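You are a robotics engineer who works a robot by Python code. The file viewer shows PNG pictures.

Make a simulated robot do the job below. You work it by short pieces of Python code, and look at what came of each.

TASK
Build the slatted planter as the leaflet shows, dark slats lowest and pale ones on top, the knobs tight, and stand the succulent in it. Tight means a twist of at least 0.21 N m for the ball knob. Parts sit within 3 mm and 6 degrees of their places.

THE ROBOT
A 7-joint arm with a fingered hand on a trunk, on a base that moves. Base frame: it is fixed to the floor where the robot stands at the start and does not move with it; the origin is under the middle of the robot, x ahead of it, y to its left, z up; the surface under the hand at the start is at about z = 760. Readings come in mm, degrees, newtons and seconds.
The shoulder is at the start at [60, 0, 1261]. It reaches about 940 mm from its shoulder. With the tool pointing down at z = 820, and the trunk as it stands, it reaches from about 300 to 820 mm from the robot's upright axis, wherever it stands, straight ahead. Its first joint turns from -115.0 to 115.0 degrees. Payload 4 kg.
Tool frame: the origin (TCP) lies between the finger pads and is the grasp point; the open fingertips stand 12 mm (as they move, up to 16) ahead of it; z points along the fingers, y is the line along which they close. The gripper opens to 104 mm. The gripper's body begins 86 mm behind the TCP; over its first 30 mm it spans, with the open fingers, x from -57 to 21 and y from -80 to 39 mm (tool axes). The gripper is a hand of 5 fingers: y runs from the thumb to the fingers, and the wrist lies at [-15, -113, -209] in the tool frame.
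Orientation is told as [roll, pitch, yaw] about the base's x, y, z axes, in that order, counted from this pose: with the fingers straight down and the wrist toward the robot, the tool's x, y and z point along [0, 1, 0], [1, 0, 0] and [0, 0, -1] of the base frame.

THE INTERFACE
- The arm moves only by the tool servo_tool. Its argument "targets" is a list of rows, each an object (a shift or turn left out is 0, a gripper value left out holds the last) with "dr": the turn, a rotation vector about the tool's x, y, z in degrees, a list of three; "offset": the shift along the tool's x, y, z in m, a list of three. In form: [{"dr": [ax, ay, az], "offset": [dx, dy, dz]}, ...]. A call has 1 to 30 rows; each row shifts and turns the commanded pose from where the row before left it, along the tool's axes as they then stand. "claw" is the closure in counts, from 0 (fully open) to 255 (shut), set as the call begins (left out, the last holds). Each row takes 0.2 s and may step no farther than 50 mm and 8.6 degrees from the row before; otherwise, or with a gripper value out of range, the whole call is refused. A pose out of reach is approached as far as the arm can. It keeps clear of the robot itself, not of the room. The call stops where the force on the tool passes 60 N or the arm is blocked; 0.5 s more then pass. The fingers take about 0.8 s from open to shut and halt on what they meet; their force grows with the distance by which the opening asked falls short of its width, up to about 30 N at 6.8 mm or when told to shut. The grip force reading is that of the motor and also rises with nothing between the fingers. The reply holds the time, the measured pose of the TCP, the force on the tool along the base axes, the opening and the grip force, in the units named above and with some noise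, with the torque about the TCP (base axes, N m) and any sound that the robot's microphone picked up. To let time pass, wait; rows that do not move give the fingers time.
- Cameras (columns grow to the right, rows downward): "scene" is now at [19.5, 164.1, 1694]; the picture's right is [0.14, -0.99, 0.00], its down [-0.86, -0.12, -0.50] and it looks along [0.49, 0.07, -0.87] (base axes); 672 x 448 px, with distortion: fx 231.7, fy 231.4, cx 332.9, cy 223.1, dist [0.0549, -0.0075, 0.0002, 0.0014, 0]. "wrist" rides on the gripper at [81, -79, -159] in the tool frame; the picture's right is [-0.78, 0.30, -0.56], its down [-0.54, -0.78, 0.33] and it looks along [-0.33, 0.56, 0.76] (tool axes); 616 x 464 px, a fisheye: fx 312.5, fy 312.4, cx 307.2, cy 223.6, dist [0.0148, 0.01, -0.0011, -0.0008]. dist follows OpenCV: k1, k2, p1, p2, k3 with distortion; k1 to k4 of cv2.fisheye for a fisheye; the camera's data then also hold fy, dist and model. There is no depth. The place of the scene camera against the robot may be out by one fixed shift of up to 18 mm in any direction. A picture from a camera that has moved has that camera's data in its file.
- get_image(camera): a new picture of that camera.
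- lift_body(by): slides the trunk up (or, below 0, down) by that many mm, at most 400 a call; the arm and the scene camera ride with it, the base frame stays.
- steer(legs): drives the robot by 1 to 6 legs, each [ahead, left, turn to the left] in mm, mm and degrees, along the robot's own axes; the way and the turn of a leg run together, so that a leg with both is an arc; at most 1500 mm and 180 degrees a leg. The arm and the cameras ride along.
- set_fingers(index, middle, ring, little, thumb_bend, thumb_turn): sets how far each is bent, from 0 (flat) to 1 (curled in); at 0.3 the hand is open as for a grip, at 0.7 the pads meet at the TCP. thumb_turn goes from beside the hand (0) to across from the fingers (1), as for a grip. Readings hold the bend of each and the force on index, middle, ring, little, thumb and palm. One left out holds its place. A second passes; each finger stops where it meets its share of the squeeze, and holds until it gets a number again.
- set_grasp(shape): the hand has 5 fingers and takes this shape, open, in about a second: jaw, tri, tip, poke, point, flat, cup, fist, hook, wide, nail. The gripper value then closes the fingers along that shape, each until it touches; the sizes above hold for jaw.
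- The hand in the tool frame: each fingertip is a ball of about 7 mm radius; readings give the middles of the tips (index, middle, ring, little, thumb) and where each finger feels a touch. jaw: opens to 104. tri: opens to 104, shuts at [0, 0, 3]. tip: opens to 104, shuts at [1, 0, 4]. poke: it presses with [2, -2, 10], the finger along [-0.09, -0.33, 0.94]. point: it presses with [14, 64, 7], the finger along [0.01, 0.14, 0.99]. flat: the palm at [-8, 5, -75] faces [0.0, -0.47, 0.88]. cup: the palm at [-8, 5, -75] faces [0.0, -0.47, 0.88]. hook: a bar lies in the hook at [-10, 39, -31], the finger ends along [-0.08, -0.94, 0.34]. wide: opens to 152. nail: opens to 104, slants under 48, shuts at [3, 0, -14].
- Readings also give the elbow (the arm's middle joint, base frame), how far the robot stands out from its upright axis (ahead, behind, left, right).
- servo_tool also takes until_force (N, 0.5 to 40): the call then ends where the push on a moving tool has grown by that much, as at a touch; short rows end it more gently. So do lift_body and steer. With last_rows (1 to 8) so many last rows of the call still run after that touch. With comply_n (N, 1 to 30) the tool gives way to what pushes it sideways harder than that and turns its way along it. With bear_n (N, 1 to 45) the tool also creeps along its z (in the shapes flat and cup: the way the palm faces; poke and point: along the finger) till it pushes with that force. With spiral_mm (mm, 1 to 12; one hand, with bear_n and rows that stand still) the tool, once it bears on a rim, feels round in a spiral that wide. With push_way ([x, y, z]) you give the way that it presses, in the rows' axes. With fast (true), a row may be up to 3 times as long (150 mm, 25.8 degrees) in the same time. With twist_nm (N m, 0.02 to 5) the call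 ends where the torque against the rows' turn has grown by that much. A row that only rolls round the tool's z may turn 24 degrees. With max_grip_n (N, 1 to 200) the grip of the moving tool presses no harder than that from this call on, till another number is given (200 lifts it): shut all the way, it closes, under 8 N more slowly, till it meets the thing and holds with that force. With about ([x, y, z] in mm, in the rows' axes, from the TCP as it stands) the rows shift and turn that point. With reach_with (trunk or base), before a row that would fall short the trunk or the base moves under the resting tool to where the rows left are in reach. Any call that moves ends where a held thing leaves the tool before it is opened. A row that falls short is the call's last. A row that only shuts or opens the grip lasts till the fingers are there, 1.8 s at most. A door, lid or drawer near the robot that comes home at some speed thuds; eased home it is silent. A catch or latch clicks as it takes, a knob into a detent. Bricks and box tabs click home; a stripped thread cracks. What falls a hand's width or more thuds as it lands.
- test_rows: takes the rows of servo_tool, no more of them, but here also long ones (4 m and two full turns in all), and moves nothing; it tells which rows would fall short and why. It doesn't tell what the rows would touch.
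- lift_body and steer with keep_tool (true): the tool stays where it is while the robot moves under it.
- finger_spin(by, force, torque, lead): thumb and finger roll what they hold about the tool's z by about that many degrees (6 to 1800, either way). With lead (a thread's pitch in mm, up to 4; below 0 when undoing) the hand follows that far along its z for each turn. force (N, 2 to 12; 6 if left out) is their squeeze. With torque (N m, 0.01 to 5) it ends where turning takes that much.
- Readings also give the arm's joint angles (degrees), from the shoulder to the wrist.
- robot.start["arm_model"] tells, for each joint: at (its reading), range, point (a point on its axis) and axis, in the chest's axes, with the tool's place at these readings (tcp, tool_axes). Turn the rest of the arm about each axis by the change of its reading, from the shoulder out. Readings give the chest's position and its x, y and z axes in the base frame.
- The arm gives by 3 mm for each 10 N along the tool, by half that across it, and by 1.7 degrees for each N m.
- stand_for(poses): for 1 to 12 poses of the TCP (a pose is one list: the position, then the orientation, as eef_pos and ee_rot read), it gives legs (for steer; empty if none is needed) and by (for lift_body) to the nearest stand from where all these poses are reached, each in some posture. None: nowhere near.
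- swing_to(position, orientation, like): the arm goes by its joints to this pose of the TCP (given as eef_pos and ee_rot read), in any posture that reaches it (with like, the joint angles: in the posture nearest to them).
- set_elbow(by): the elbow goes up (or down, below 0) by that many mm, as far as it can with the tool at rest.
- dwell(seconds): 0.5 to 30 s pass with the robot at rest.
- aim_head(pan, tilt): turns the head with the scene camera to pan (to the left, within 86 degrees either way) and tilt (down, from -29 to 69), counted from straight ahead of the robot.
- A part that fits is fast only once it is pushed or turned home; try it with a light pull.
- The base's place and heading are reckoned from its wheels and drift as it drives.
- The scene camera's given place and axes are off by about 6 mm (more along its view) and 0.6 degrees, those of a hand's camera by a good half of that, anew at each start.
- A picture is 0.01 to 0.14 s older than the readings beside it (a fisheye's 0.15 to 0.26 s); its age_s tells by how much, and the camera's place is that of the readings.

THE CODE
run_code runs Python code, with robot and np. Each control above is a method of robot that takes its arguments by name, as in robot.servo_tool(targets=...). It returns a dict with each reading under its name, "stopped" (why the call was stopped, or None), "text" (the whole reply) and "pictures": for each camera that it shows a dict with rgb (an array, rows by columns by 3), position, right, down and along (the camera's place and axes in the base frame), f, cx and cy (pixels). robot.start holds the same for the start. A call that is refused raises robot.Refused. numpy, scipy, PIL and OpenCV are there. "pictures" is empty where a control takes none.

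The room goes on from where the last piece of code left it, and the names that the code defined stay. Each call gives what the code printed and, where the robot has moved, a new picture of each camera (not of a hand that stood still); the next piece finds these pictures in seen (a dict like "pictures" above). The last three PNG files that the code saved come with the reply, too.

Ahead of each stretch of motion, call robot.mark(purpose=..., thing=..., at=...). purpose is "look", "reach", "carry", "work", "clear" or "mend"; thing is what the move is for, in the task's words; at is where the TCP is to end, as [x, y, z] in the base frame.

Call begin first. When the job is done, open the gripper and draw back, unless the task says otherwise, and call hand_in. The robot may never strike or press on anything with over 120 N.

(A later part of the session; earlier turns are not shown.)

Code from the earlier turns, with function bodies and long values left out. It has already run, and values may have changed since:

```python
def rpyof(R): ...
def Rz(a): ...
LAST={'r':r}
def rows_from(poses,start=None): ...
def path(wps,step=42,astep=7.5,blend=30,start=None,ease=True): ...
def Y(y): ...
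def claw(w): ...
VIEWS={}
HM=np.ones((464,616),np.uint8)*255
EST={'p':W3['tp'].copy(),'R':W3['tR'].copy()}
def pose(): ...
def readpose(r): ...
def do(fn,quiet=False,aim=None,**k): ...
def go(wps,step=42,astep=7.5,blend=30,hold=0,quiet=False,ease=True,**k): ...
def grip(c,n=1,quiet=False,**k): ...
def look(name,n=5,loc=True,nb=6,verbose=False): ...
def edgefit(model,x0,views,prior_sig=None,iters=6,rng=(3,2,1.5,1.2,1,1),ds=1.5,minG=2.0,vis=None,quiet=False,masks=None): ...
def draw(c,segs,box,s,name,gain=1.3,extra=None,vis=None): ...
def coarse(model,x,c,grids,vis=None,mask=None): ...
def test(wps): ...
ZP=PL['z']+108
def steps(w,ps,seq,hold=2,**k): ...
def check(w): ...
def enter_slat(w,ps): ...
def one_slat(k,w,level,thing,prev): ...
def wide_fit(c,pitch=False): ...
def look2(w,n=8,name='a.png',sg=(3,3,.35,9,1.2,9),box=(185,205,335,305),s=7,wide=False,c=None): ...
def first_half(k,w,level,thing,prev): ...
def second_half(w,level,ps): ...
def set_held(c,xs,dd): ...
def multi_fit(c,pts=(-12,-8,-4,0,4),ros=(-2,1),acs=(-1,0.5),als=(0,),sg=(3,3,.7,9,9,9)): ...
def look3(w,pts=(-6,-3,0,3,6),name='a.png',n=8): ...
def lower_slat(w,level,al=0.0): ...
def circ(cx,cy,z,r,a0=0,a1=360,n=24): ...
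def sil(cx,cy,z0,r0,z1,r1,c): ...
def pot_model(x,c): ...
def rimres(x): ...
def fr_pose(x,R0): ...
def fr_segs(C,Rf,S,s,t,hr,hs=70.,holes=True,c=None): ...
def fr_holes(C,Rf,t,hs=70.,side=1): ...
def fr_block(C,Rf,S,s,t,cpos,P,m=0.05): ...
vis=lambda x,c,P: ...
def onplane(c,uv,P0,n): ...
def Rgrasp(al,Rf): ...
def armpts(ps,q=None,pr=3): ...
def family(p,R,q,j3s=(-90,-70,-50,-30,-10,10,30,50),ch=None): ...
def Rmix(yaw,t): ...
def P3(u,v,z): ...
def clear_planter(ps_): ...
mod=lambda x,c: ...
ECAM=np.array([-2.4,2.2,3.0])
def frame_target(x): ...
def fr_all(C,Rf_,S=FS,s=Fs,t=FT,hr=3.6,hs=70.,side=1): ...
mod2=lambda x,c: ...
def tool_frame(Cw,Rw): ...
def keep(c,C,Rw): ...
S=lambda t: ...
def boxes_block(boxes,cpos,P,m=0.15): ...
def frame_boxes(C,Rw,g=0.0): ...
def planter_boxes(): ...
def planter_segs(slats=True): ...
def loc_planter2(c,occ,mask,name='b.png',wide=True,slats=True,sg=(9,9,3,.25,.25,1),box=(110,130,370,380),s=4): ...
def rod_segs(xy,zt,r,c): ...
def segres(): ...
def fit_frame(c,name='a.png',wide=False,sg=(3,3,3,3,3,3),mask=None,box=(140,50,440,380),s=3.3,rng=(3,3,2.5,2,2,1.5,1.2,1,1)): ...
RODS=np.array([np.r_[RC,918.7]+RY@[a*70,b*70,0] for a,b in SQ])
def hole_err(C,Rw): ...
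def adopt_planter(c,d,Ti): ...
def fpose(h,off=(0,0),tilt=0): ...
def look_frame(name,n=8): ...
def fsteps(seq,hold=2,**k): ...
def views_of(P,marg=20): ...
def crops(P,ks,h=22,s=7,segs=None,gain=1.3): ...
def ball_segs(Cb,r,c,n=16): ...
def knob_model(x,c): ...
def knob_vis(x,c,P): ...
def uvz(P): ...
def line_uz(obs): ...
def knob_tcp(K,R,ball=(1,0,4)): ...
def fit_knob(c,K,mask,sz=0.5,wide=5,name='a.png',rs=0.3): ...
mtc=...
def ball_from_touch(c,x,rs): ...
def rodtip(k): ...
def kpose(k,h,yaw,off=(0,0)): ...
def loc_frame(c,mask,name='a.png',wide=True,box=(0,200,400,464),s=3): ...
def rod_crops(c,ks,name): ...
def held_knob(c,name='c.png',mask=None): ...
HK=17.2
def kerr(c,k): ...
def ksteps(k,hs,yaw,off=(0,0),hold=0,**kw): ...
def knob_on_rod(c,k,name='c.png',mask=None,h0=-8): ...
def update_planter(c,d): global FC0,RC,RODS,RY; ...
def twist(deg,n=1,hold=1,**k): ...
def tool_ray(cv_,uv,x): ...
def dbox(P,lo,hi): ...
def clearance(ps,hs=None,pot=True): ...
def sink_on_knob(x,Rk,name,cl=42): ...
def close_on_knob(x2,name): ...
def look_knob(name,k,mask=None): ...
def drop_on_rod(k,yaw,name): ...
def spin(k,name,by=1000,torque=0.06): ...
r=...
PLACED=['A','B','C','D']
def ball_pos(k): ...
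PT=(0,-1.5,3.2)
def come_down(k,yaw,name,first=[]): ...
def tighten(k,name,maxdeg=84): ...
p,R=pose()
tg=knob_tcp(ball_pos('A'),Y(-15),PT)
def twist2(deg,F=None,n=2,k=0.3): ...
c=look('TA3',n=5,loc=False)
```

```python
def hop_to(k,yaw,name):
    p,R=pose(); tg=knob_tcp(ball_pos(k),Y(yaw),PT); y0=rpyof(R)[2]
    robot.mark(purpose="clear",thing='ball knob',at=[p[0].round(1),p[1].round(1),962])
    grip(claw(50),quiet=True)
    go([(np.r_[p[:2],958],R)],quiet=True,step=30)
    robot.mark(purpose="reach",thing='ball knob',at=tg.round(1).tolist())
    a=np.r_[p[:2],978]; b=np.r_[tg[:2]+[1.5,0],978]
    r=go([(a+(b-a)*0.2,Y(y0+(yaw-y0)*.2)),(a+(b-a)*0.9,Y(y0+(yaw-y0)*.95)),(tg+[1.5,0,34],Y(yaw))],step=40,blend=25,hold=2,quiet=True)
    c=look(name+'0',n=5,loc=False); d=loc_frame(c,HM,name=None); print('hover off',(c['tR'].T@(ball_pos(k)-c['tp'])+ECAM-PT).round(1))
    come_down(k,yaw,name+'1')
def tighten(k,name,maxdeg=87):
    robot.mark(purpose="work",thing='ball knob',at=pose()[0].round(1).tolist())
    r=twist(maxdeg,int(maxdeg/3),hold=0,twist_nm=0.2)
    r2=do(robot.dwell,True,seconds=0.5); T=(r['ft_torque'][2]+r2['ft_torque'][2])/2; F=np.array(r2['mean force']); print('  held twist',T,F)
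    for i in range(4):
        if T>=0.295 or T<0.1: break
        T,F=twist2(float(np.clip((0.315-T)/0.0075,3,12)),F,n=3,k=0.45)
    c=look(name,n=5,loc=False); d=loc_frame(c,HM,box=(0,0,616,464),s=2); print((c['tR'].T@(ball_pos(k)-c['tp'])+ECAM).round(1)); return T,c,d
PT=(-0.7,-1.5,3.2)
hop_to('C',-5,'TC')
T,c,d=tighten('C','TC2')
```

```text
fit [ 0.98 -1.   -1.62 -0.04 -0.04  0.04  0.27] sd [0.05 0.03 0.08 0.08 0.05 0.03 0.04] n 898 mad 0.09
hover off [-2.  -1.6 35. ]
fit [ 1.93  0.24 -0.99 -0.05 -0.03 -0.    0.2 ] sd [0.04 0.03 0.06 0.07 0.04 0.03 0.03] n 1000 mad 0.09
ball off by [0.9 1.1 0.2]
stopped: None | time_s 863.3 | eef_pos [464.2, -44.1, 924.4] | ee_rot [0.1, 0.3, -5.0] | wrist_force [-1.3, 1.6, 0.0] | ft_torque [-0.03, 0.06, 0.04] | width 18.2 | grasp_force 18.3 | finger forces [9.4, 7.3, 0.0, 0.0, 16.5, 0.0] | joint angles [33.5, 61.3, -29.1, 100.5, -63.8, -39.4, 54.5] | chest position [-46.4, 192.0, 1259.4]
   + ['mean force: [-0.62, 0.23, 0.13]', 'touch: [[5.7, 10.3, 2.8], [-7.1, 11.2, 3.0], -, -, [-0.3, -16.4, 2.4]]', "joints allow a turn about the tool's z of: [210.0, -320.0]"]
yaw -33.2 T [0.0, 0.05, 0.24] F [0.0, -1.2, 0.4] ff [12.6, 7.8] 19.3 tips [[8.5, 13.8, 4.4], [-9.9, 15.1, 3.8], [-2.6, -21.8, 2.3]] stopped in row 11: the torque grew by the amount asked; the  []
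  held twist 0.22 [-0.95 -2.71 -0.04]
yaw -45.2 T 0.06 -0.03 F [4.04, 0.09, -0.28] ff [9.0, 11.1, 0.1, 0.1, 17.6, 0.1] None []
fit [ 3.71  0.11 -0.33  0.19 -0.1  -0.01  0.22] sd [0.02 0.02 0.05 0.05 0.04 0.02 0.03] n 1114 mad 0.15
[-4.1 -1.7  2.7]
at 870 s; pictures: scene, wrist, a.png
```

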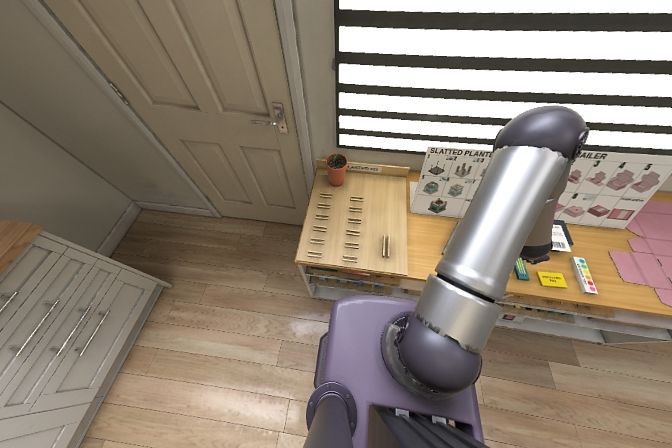

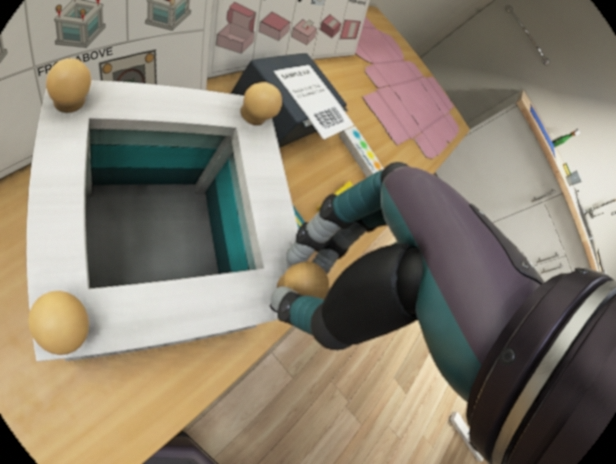

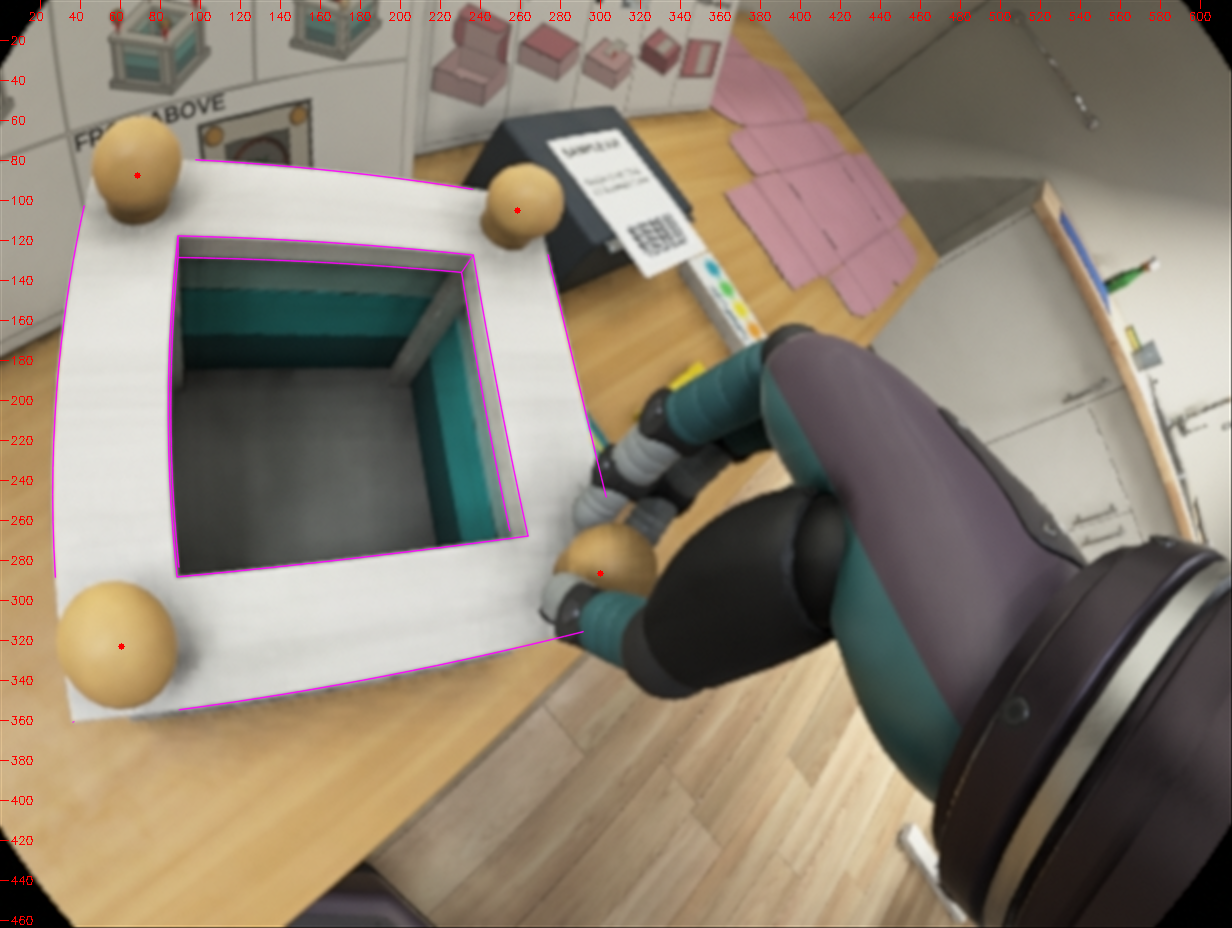

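```python
import inspect
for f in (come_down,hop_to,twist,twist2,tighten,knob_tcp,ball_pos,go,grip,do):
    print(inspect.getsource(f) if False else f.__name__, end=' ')
print()
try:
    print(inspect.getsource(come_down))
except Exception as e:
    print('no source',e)
print(pose())
print(PT)
c=look('c_now',2)
```

```text
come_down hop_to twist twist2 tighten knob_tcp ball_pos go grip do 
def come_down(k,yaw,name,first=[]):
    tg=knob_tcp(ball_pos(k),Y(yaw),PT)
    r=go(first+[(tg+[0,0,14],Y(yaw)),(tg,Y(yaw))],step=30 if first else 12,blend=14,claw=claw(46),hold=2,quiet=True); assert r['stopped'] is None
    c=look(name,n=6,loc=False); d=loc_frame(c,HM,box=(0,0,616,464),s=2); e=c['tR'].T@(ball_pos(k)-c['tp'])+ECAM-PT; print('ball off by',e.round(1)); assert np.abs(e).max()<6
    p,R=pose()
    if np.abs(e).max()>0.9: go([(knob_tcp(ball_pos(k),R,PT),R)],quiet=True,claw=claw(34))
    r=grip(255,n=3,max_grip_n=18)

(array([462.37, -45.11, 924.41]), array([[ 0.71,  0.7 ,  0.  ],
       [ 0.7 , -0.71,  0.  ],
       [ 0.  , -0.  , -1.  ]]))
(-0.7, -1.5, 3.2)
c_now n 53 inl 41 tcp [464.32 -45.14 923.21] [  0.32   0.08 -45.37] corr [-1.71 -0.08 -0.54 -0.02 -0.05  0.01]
at 870 s; pictures: none, as the robot has not moved
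```

```python
from PIL import Image
w=robot.get_image(camera='wrist'); s=robot.get_image(camera='scene')
print(w['text'])
Image.fromarray(w['pictures']['wrist']['rgb']).resize((1232,928),Image.LANCZOS).save('w.png')
Image.fromarray(s['pictures']['scene']['rgb']).resize((1344,896),Image.LANCZOS).save('s.png')
```

```text
taken
at 870 s; pictures: w.png, s.png
```

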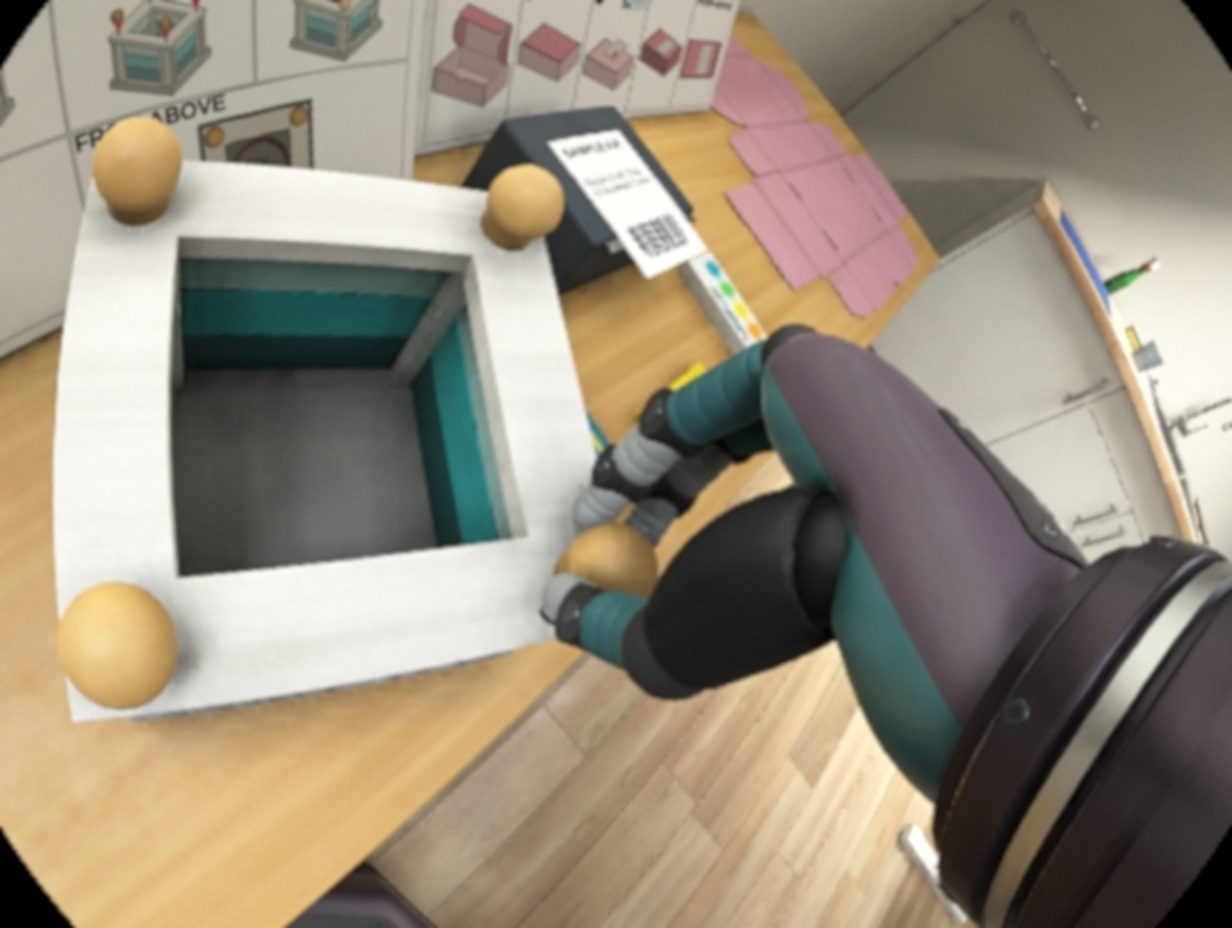

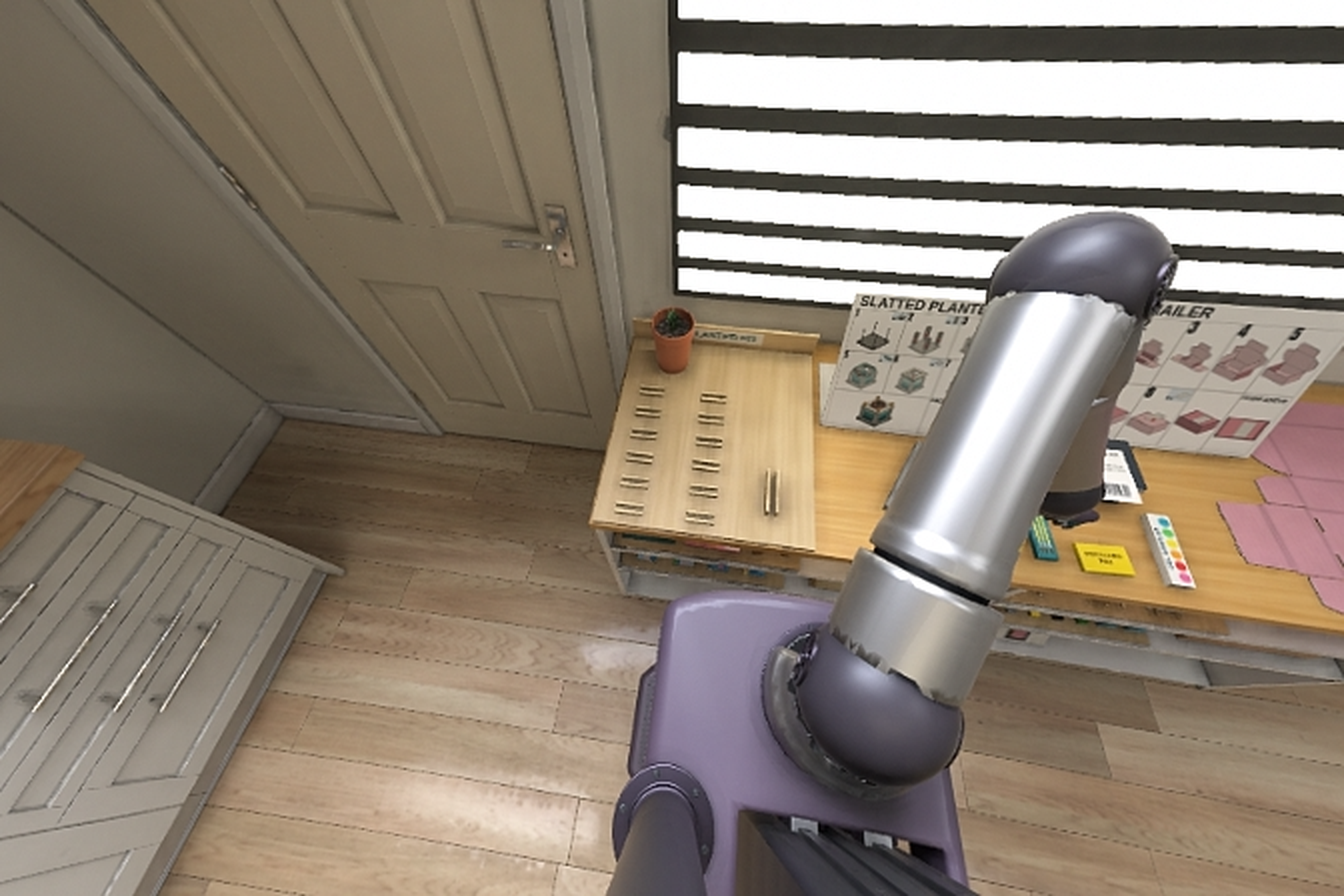

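```python
print(LAST['r']['text'])
c=look('c_now',n=5,loc=False); d=loc_frame(c,HM,box=(0,0,616,464),s=2); print(d.round(2)); print((c['tR'].T@(ball_pos('C')-c['tp'])+ECAM).round(1)) if False else None
print(RODS, PLACED)
```

```text
time_s: 870.2
eef_pos: [466.8, -44.6, 923.9]
ee_rot: [0.4, 0.1, -45.3]
wrist_force: [5.2, 0.5, 0.4]
mean force: [4.04, 0.09, -0.28]
ft_torque: [0.02, 0.04, -0.03]
width: 17.0
grasp_force: 18.1
shape: tri
bend: [0.66, 0.64, 1.0, 1.0, 0.61, 0.98]
finger forces: [9.0, 11.1, 0.1, 0.1, 17.6, 0.1]
fingertips: [[8.9, 12.3, 4.1], [-9.4, 15.6, 3.3], [-25.5, -4.2, -65.7], [-37.2, -4.7, -71.2], [6.5, -18.0, 3.4]]
touch: [[7.3, 7.7, 3.2], [-7.8, 11.4, 2.3], -, -, [5.2, -14.0, 3.3]]
joint angles: [20.4, 61.2, -31.7, 104.6, -27.2, -16.2, 63.9]
elbow: [314.5, 204.5, 1429.1]
trunk travel left (down, up): [-840.0, 150.0]
robot x, y, heading: [-50.8, 190.5, 18.9]
stands out: [446.0, 276.0, 276.0, 448.0]
chest position: [-45.6, 191.3, 1260.0]
chest axes: [[0.9458, 0.3247, -0.002], [-0.3247, 0.9458, 0.0006], [0.0021, 0.0001, 1.0]]
head pan, tilt: [7.8, 60.1]
fit [ 3.71  0.12 -0.33  0.18 -0.1  -0.01  0.22] sd [0.02 0.02 0.05 0.05 0.04 0.02 0.03] n 1117 mad 0.16
[ 3.71  0.12 -0.33  0.18 -0.1  -0.01  0.22]
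[[616.52  75.94 918.7 ]
 [597.65 -62.8  918.7 ]
 [458.36 -43.53 918.7 ]
 [477.23  95.21 918.7 ]] ['A', 'B', 'C', 'D']
at 870 s; pictures: a.png
```

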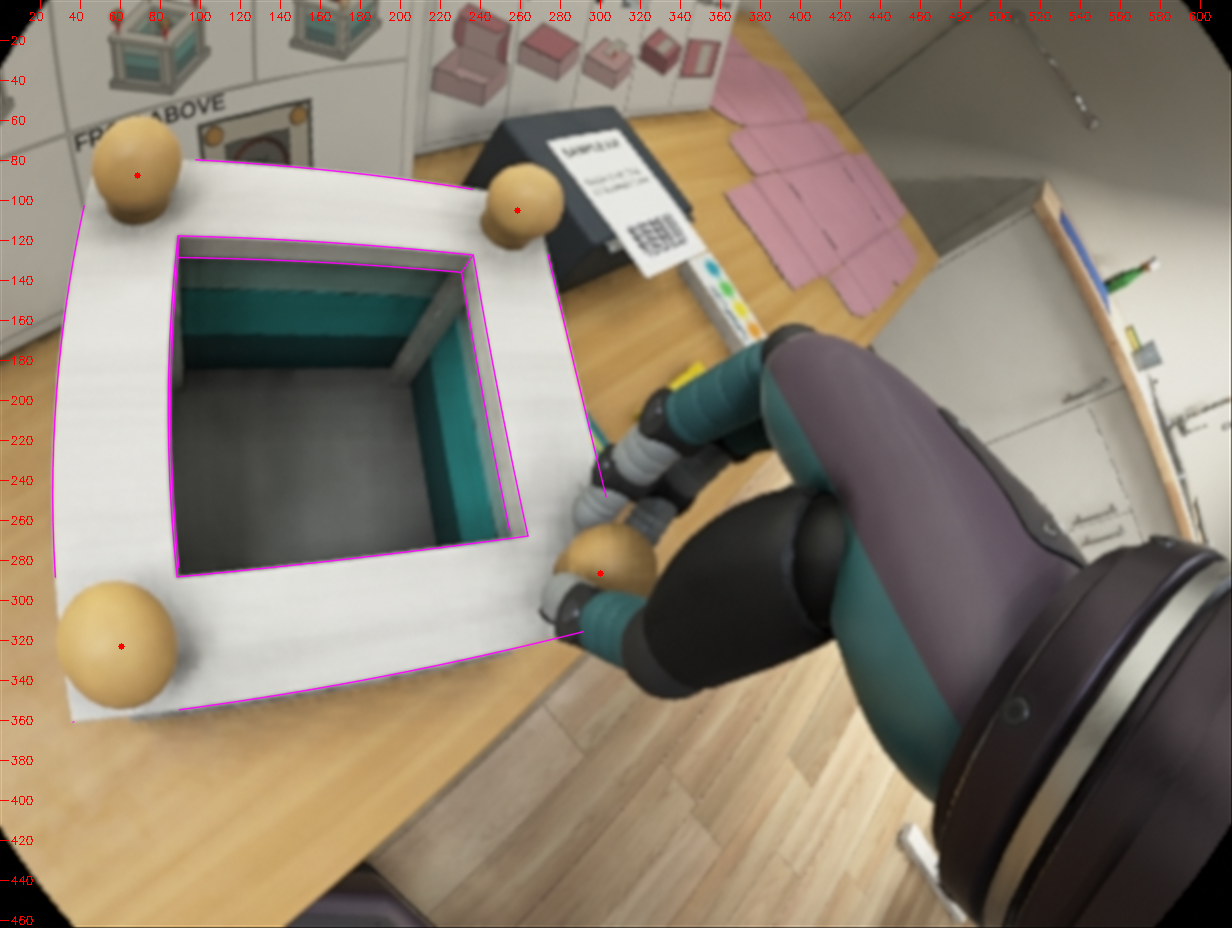

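```python
PT=(0.3,-1.3,3.2)
k='C'; yaw=-14
tg=knob_tcp(ball_pos(k),Y(yaw),PT)
robot.mark(purpose="mend",thing='ball knob',at=tg.round(1).tolist())
grip(claw(46),quiet=True)
r=go([(tg,Y(yaw))],astep=7.5,hold=2,quiet=True); print(r['stopped'],r['fingertips'],r['finger forces'])
c=look('kC_r',n=6,loc=False); d=loc_frame(c,HM,box=(0,0,616,464),s=2); e=c['tR'].T@(ball_pos(k)-c['tp'])+ECAM-PT; print('ball off by',e.round(1))
x=knob_on_rod(c,k)
```

```text
None [[7.5, 29.6, 4.0], [-9.5, 29.9, 4.5], [-24.9, -7.3, -55.1], [-36.0, -8.4, -61.7], [0.4, -30.3, 3.0]] [0.1, 0.1, 0.0, 0.0, 0.1, 0.0]
fit [ 1.24  0.79 -1.02 -0.09 -0.06  0.29  0.24] sd [0.04 0.03 0.06 0.06 0.04 0.03 0.03] n 1083 mad 0.1
ball off by [ 3.4  2.5 -0.2]
fit [-10.53  -0.01  -0.    14.57] sd [0.1  0.01 0.01 0.05] n 132 mad 0.23
gap over frame 0.85
at 875 s; pictures: scene, wrist, a.png, c.png
```

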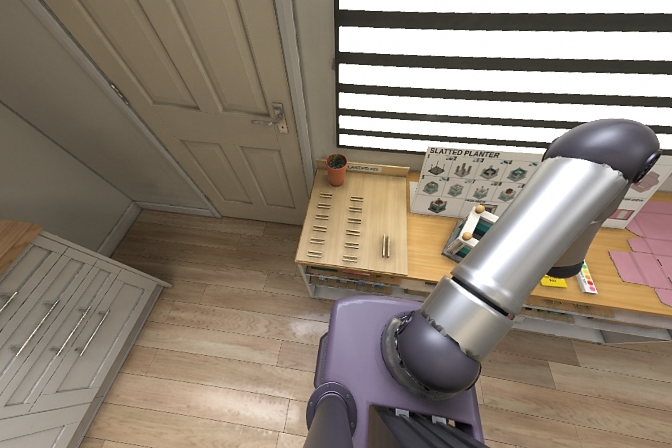

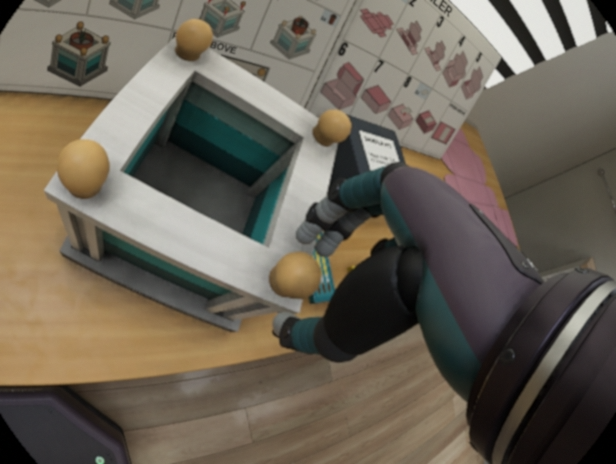

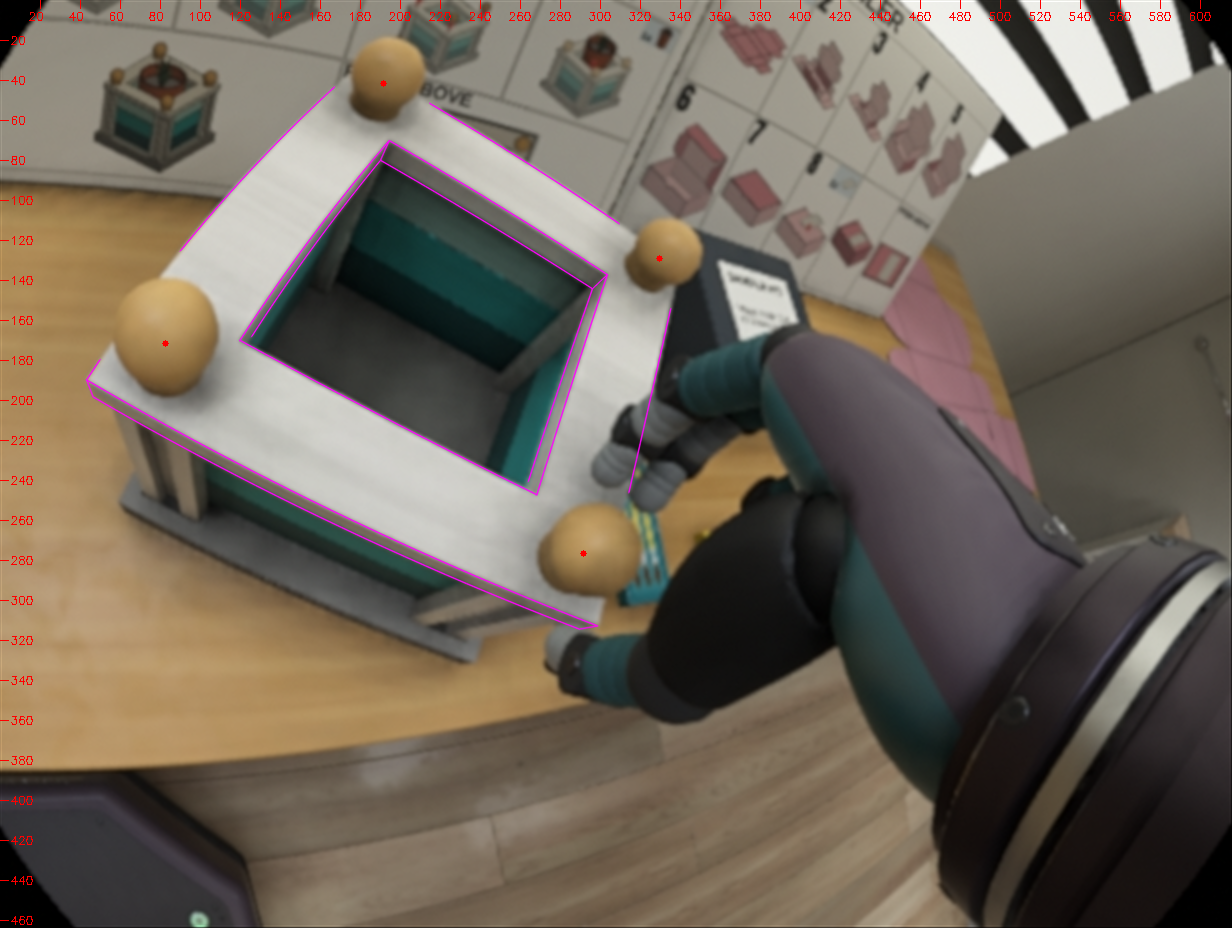

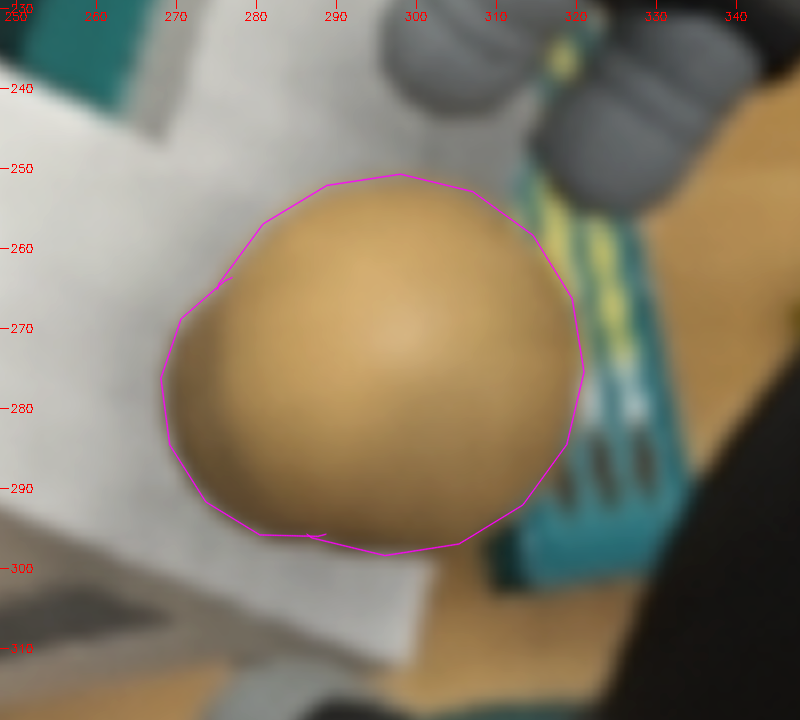

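```python
p,R=pose()
go([(knob_tcp(ball_pos(k),R,PT),R)],quiet=True,claw=claw(34),hold=1)
c=look('kC_r2',n=4,loc=False); d=loc_frame(c,HM,name=None); e=c['tR'].T@(ball_pos(k)-c['tp'])+ECAM-PT; print('ball off by',e.round(1)); assert np.abs(e).max()<1.8
r=grip(255,n=3,max_grip_n=18)
print(r['fingertips'],r['touch'])
robot.mark(purpose="work",thing='ball knob',at=pose()[0].round(1).tolist())
r=twist(60,20,hold=0,twist_nm=0.2)
r2=do(robot.dwell,True,seconds=0.5); print(r['text']); print(r2['ft_torque'],r2['mean force'],r2['fingertips'],r2['finger forces'])
```

```text
fit [ 2.14  0.12 -0.47 -0.02 -0.18 -0.03  0.23] sd [0.04 0.03 0.06 0.06 0.04 0.03 0.03] n 1045 mad 0.08
ball off by [ 0.4  0.6 -0.1]
stopped: None | time_s 877.5 | eef_pos [462.7, -46.8, 924.2] | ee_rot [-0.2, 0.4, -14.1] | wrist_force [-2.1, 1.1, -0.2] | ft_torque [0.02, 0.03, 0.0] | width 19.6 | grasp_force 17.8 | finger forces [7.4, 8.1, 0.0, 0.0, 17.8, 0.1] | joint angles [32.8, 59.8, -27.0, 102.7, -55.4, -32.7, 54.1] | chest position [-47.6, 191.7, 1260.0]
   + ['mean force: [-1.05, 0.48, 0.28]', 'touch: [[5.5, 11.7, 4.0], [-7.4, 11.1, 4.3], -, -, [-1.4, -15.4, 3.4]]', "joints allow a turn about the tool's z of: [200.0, -320.0]"]
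[[8.1, 16.4, 4.4], [-8.9, 16.5, 2.9], [-24.8, -7.6, -63.3], [-36.3, -7.0, -68.0], [-0.3, -20.4, 3.4]] [[5.5, 11.7, 4.0], [-7.4, 11.1, 4.3], None, None, [-1.4, -15.4, 3.4]]
yaw -32.5 T [0.02, 0.06, 0.14] F [-1.5, -1.6, 0.5] ff [9.6, 6.8] 18.3 tips [[9.7, 16.0, 3.8], [-9.1, 15.4, 2.9], [-2.9, -18.6, 3.3]] stopped in row 7: the torque grew by the amount asked; the c []
time_s: 879.7
eef_pos: [462.1, -47.4, 924.2]
ee_rot: [-0.4, 0.6, -32.5]
wrist_force: [-1.5, -1.6, 0.5]
ft_torque: [0.02, 0.06, 0.14]
width: 18.3
grasp_force: 18.3
shape: tri
bend: [0.63, 0.64, 1.0, 1.0, 0.62, 1.0]
finger forces: [9.6, 6.8, 0.0, 0.1, 18.3, 0.0]
fingertips: [[9.7, 16.0, 3.8], [-9.1, 15.4, 2.9], [-25.0, -4.3, -66.3], [-36.9, -4.7, -71.6], [-2.9, -18.6, 3.3]]
touch: [[8.1, 11.9, 1.8], [-6.4, 10.7, 3.3], -, -, [-2.3, -14.4, 3.5]]
joint angles: [26.6, 59.7, -28.4, 104.7, -38.0, -22.5, 57.7]
elbow: [309.1, 170.8, 1435.9]
joints allow a turn about the tool's z of: [190.0, -340.0]
trunk travel left (down, up): [-840.0, 150.0]
robot x, y, heading: [-50.9, 190.4, 18.9]
stands out: [448.0, 276.0, 276.0, 449.0]
chest position: [-46.2, 191.7, 1261.4]
chest axes: [[0.946, 0.3242, -0.0011], [-0.3242, 0.946, 0.0008], [0.0013, -0.0004, 1.0]]
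head pan, tilt: [7.8, 60.1]
stopped in row 7: the torque grew by the amount asked; the commanded pose is now the measured one
[0.0, 0.04, 0.17] [-3.3, -1.4, 0.24] [[7.5, 16.5, 3.8], [-9.1, 15.4, 2.9], [-25.0, -4.3, -66.3], [-36.9, -4.7, -71.6], [-2.9, -18.6, 3.3]] [10.0, 6.3, 0.0, 0.1, 19.2, 0.1]
at 880 s; pictures: scene, wrist
```

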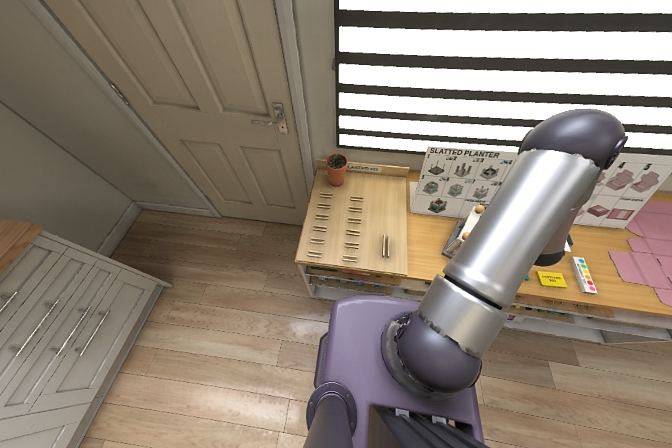

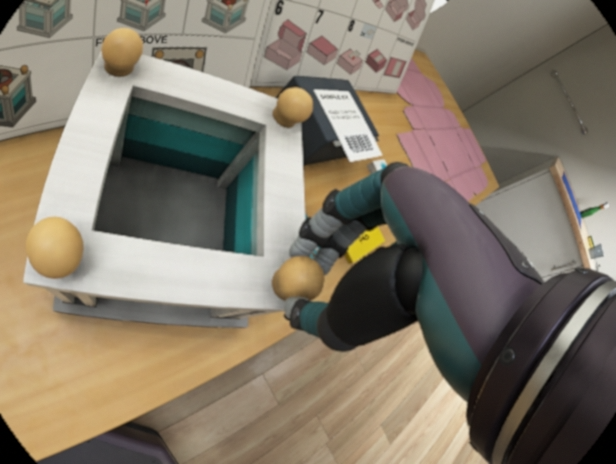

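```python
T=0.16; F=np.array(r2['mean force'])
for i in range(4):
    T,F=twist2(float(np.clip((0.31-T)/0.0095,3,8)),F,n=2,k=0.35)
    rr=LAST['r']; print('   tips',[rr['fingertips'][j] for j in (0,1,4)])
    if T>=0.285 or T<0.1: break
```

```text
yaw -40.1 T 0.32 0.29 F [-3.13, -3.77, 0.14] ff [10.9, 6.9, 0.0, 0.1, 19.5, 0.0] None []
   tips [[7.5, 16.5, 3.8], [-9.1, 15.4, 2.9], [-3.5, -17.4, 2.2]]
at 882 s; pictures: scene, wrist
```

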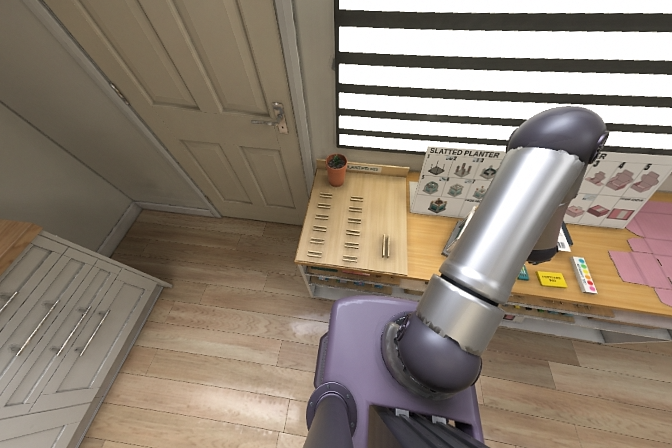

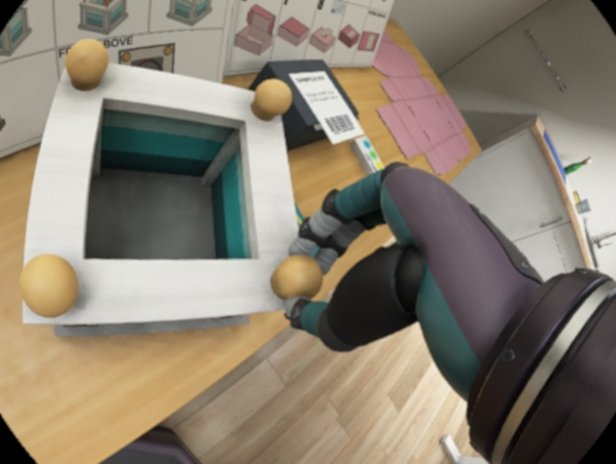

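```python
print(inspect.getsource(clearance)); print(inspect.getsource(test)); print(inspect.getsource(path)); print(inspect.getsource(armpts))
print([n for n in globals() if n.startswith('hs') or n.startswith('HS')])
for yaw in (10,0,-20,-50):
    print(yaw, test([(knob_tcp(ball_pos('D'),Y(yaw),PT),Y(yaw))]))
```

```text
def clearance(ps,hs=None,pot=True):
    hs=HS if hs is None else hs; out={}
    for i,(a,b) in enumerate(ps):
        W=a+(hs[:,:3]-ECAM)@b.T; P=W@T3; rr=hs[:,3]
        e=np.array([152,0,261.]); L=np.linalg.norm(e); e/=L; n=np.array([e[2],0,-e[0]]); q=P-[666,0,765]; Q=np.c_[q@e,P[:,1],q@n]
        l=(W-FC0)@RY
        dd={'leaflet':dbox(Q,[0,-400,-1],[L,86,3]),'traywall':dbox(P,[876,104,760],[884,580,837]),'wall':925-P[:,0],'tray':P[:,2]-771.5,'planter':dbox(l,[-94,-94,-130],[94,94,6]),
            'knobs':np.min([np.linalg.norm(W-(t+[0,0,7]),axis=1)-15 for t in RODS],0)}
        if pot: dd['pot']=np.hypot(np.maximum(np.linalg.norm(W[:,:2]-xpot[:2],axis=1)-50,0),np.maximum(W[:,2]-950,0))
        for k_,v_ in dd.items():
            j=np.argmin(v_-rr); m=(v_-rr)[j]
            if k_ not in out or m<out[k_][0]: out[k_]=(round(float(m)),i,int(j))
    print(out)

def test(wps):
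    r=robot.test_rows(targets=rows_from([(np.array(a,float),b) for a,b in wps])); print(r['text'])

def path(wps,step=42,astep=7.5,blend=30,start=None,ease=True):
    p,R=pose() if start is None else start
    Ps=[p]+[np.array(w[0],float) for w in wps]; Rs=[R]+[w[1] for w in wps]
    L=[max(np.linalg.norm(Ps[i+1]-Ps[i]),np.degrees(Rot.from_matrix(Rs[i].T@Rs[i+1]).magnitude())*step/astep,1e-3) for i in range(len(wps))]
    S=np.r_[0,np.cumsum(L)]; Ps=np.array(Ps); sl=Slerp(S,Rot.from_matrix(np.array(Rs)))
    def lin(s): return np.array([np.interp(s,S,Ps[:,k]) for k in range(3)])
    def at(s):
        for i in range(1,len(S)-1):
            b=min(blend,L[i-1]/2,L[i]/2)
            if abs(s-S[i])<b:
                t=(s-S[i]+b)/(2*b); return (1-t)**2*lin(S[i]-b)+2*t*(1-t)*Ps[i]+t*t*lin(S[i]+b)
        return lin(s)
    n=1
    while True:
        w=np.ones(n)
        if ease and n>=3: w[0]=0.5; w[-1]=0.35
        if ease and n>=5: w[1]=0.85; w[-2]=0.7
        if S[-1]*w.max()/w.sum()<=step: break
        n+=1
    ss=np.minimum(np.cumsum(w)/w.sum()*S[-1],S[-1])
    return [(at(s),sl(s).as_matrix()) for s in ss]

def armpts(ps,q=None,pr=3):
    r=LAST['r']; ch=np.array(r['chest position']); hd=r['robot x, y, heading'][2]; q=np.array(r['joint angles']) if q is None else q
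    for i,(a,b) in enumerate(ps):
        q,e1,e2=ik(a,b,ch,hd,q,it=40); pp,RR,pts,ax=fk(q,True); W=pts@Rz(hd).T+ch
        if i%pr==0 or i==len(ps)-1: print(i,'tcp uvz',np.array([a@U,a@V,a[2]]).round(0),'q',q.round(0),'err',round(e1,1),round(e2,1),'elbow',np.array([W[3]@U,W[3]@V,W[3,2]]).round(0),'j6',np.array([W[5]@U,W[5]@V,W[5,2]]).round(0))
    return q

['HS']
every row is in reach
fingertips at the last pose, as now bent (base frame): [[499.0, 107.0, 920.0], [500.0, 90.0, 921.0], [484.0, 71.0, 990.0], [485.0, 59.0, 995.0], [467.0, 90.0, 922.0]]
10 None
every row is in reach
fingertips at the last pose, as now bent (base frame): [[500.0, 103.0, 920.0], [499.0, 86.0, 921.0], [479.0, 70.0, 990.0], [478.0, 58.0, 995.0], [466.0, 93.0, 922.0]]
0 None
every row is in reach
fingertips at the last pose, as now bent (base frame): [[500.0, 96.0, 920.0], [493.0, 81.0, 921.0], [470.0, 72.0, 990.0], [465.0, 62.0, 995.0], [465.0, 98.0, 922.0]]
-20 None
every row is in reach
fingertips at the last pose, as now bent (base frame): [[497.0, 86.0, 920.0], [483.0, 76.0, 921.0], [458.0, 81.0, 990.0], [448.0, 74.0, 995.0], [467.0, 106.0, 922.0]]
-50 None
at 882 s; pictures: scene, wrist
```

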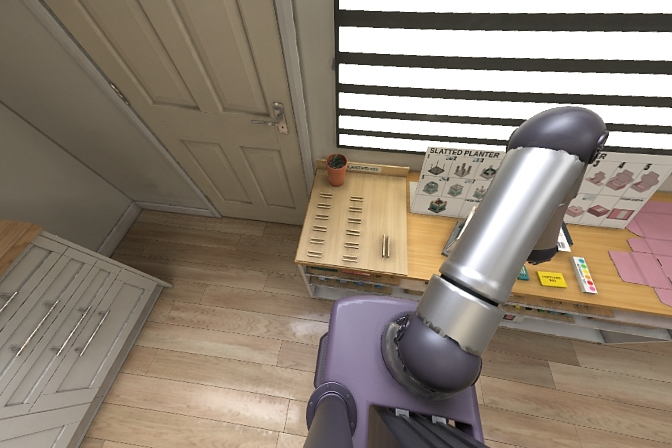

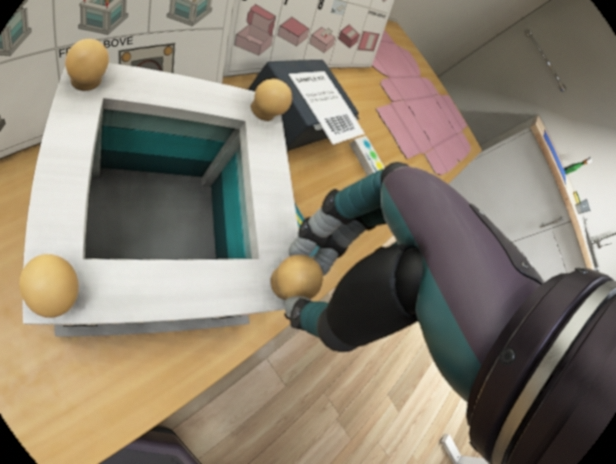

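```python
hop_to('D',0,'tD')
r=LAST['r']; print(r['fingertips'],r['touch'],r['wrist_force'])
```

```text
fit [ 1.62  0.14 -1.08  0.17 -0.08  0.17  0.05] sd [0.39 0.45 0.66 0.12 0.14 0.05 0.49] n 267 mad 0.13
hover off [-1.7 -1.3 35.5]
fit [-0.32  3.86  3.79  0.3  -0.26  0.13 -0.55] sd [0.16 0.24 0.44 0.14 0.18 0.06 0.19] n 269 mad 0.15
ball off by [ 4.9 -2.6 -5.4]
stopped: None | time_s 891.3 | eef_pos [481.1, 98.0, 929.1] | ee_rot [0.1, -0.1, 0.0] | wrist_force [0.0, 0.4, -0.3] | ft_torque [-0.01, 0.02, 0.02] | width 19.3 | grasp_force 13.0 | finger forces [5.4, 5.4, 0.0, 0.0, 10.2, 0.1] | joint angles [20.6, 55.5, -21.3, 110.5, -46.1, -31.8, 41.3] | chest position [-46.9, 192.1, 1259.9]
   + ['mean force: [0.21, 0.09, 0.04]', 'touch: [[6.0, 9.3, 3.8], [-7.7, 12.9, 4.2], -, -, [-0.5, -13.5, 4.3]]', "joints allow a turn about the tool's z of: [220.0, -330.0]"]
[[8.5, 13.4, 3.2], [-8.1, 18.3, 3.0], [-26.0, -6.8, -60.1], [-35.2, -7.9, -66.1], [-0.1, -17.8, 3.0]] [[6.0, 9.3, 3.8], [-7.7, 12.9, 4.2], None, None, [-0.5, -13.5, 4.3]] [0.0, 0.4, -0.3]
at 891 s; pictures: scene, wrist, a.png
```

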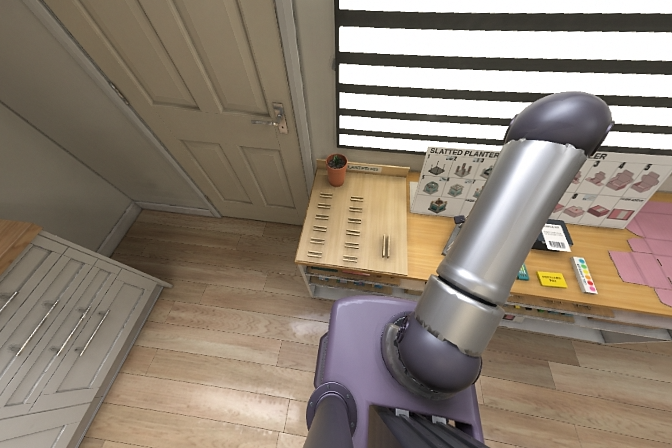

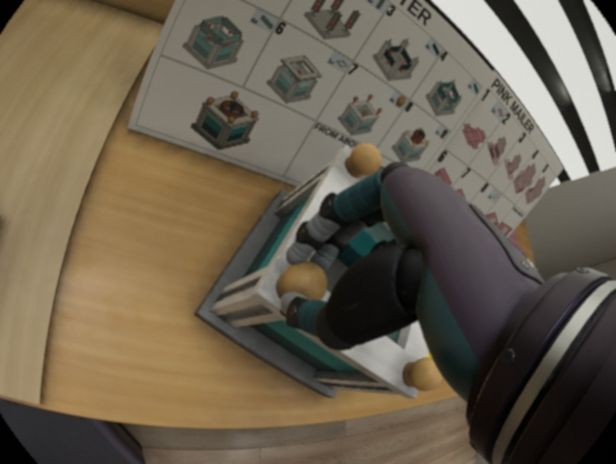

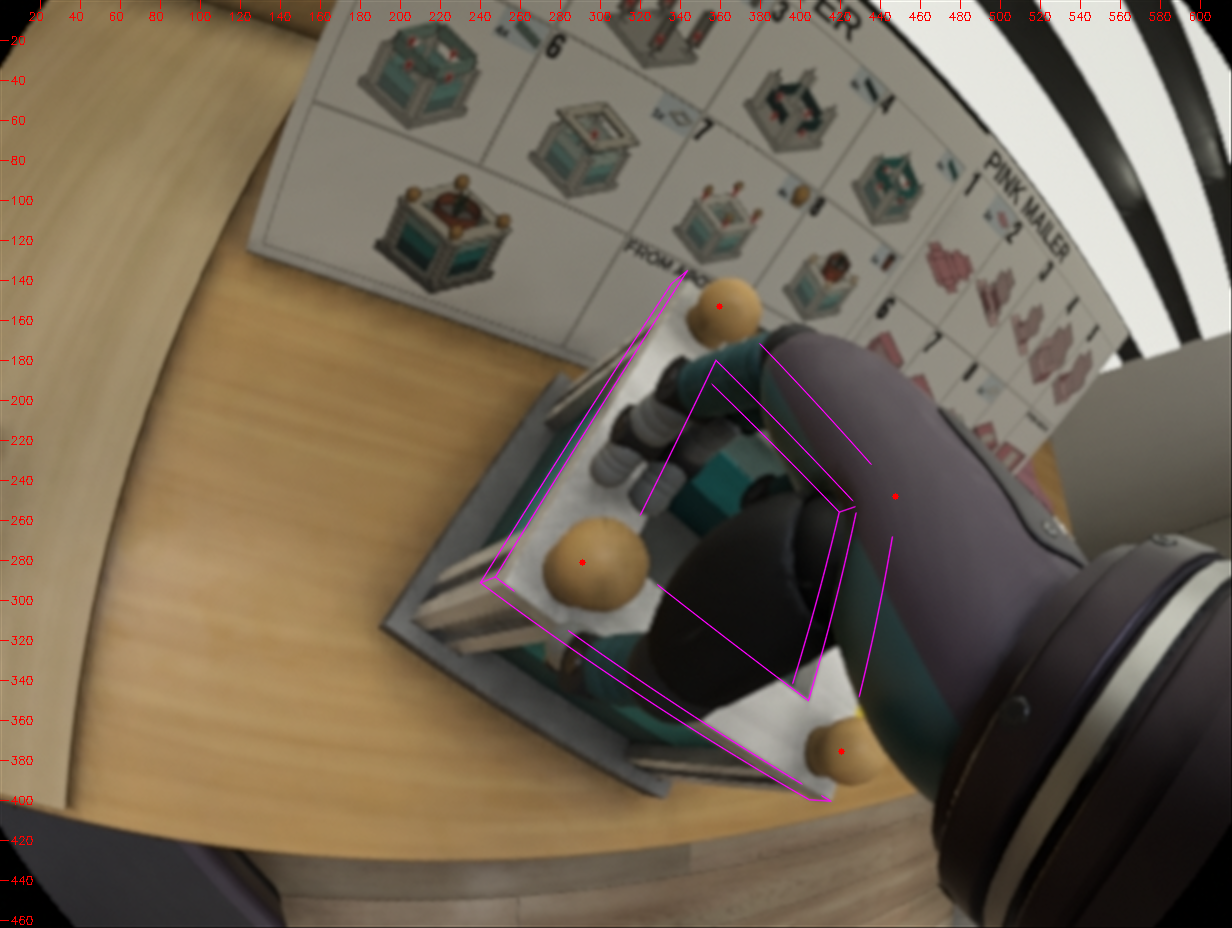

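```python
k='D'
def ballpix(c,u0,r0=26):
    # fit the ball's outline, in the tool frame
    B0=c['tp']+c['tR']@(np.array(PT)-ECAM)
    m=lambda x,c:knob_model([*(B0+x[:3]),14.6,11.3,B0[2]+x[2]-HK],c); v=lambda x,c,P:knob_vis([*(B0+x[:3]),14.6,11.3,B0[2]+x[2]-HK],c,P)
    return B0,m,v
cC=VIEWS['kC_r2']
robot.mark(purpose="mend",thing='ball knob',at=[482.3,92.9,924.3])
grip(claw(40),quiet=True)
pr,Rr=readpose(LAST['r']); EST['p'],EST['R']=pr,Rr
r=go([(np.array([482.3,92.9,924.3]),Y(0))],hold=2,quiet=True); print(r['eef_pos'],r['finger forces'])
c=look('tD2',n=6,loc=False)
for cc in (cC,c):
    B0,m,v=ballpix(cc,None)
    x=coarse(m,[0,0,0],cc,[(0,np.arange(-5,5.1,1)),(1,np.arange(-5,5.1,1))],v,mtc)
    x=edgefit(m,x,[cc],prior_sig=[9,9,.01],vis=v,masks=[mtc],rng=(2.5,2,1.5,1.2,1.2,1.2),minG=1.0,ds=0.8)
    print('ball in tool, off PT',(cc['tR'].T@x).round(1))
draw(c,m(x,c),(240,220,360,340),7,'c.png',gain=1.1,vis=lambda P:v(x,c,P))
```

```text
[481.7, 94.0, 924.3] [0.0, 0.1, 0.0, 0.0, 0.0, 0.1]
fit [ 0.72 -0.02  0.  ] sd [0.05 0.05 0.01] n 122 mad 0.1
ball in tool, off PT [ 0.2  0.7 -0. ]
fit [ 0.51 -2.29  0.  ] sd [0.06 0.05 0.01] n 138 mad 0.18
ball in tool, off PT [-2.3  0.5 -0. ]
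at 893 s; pictures: scene, wrist, c.png
```

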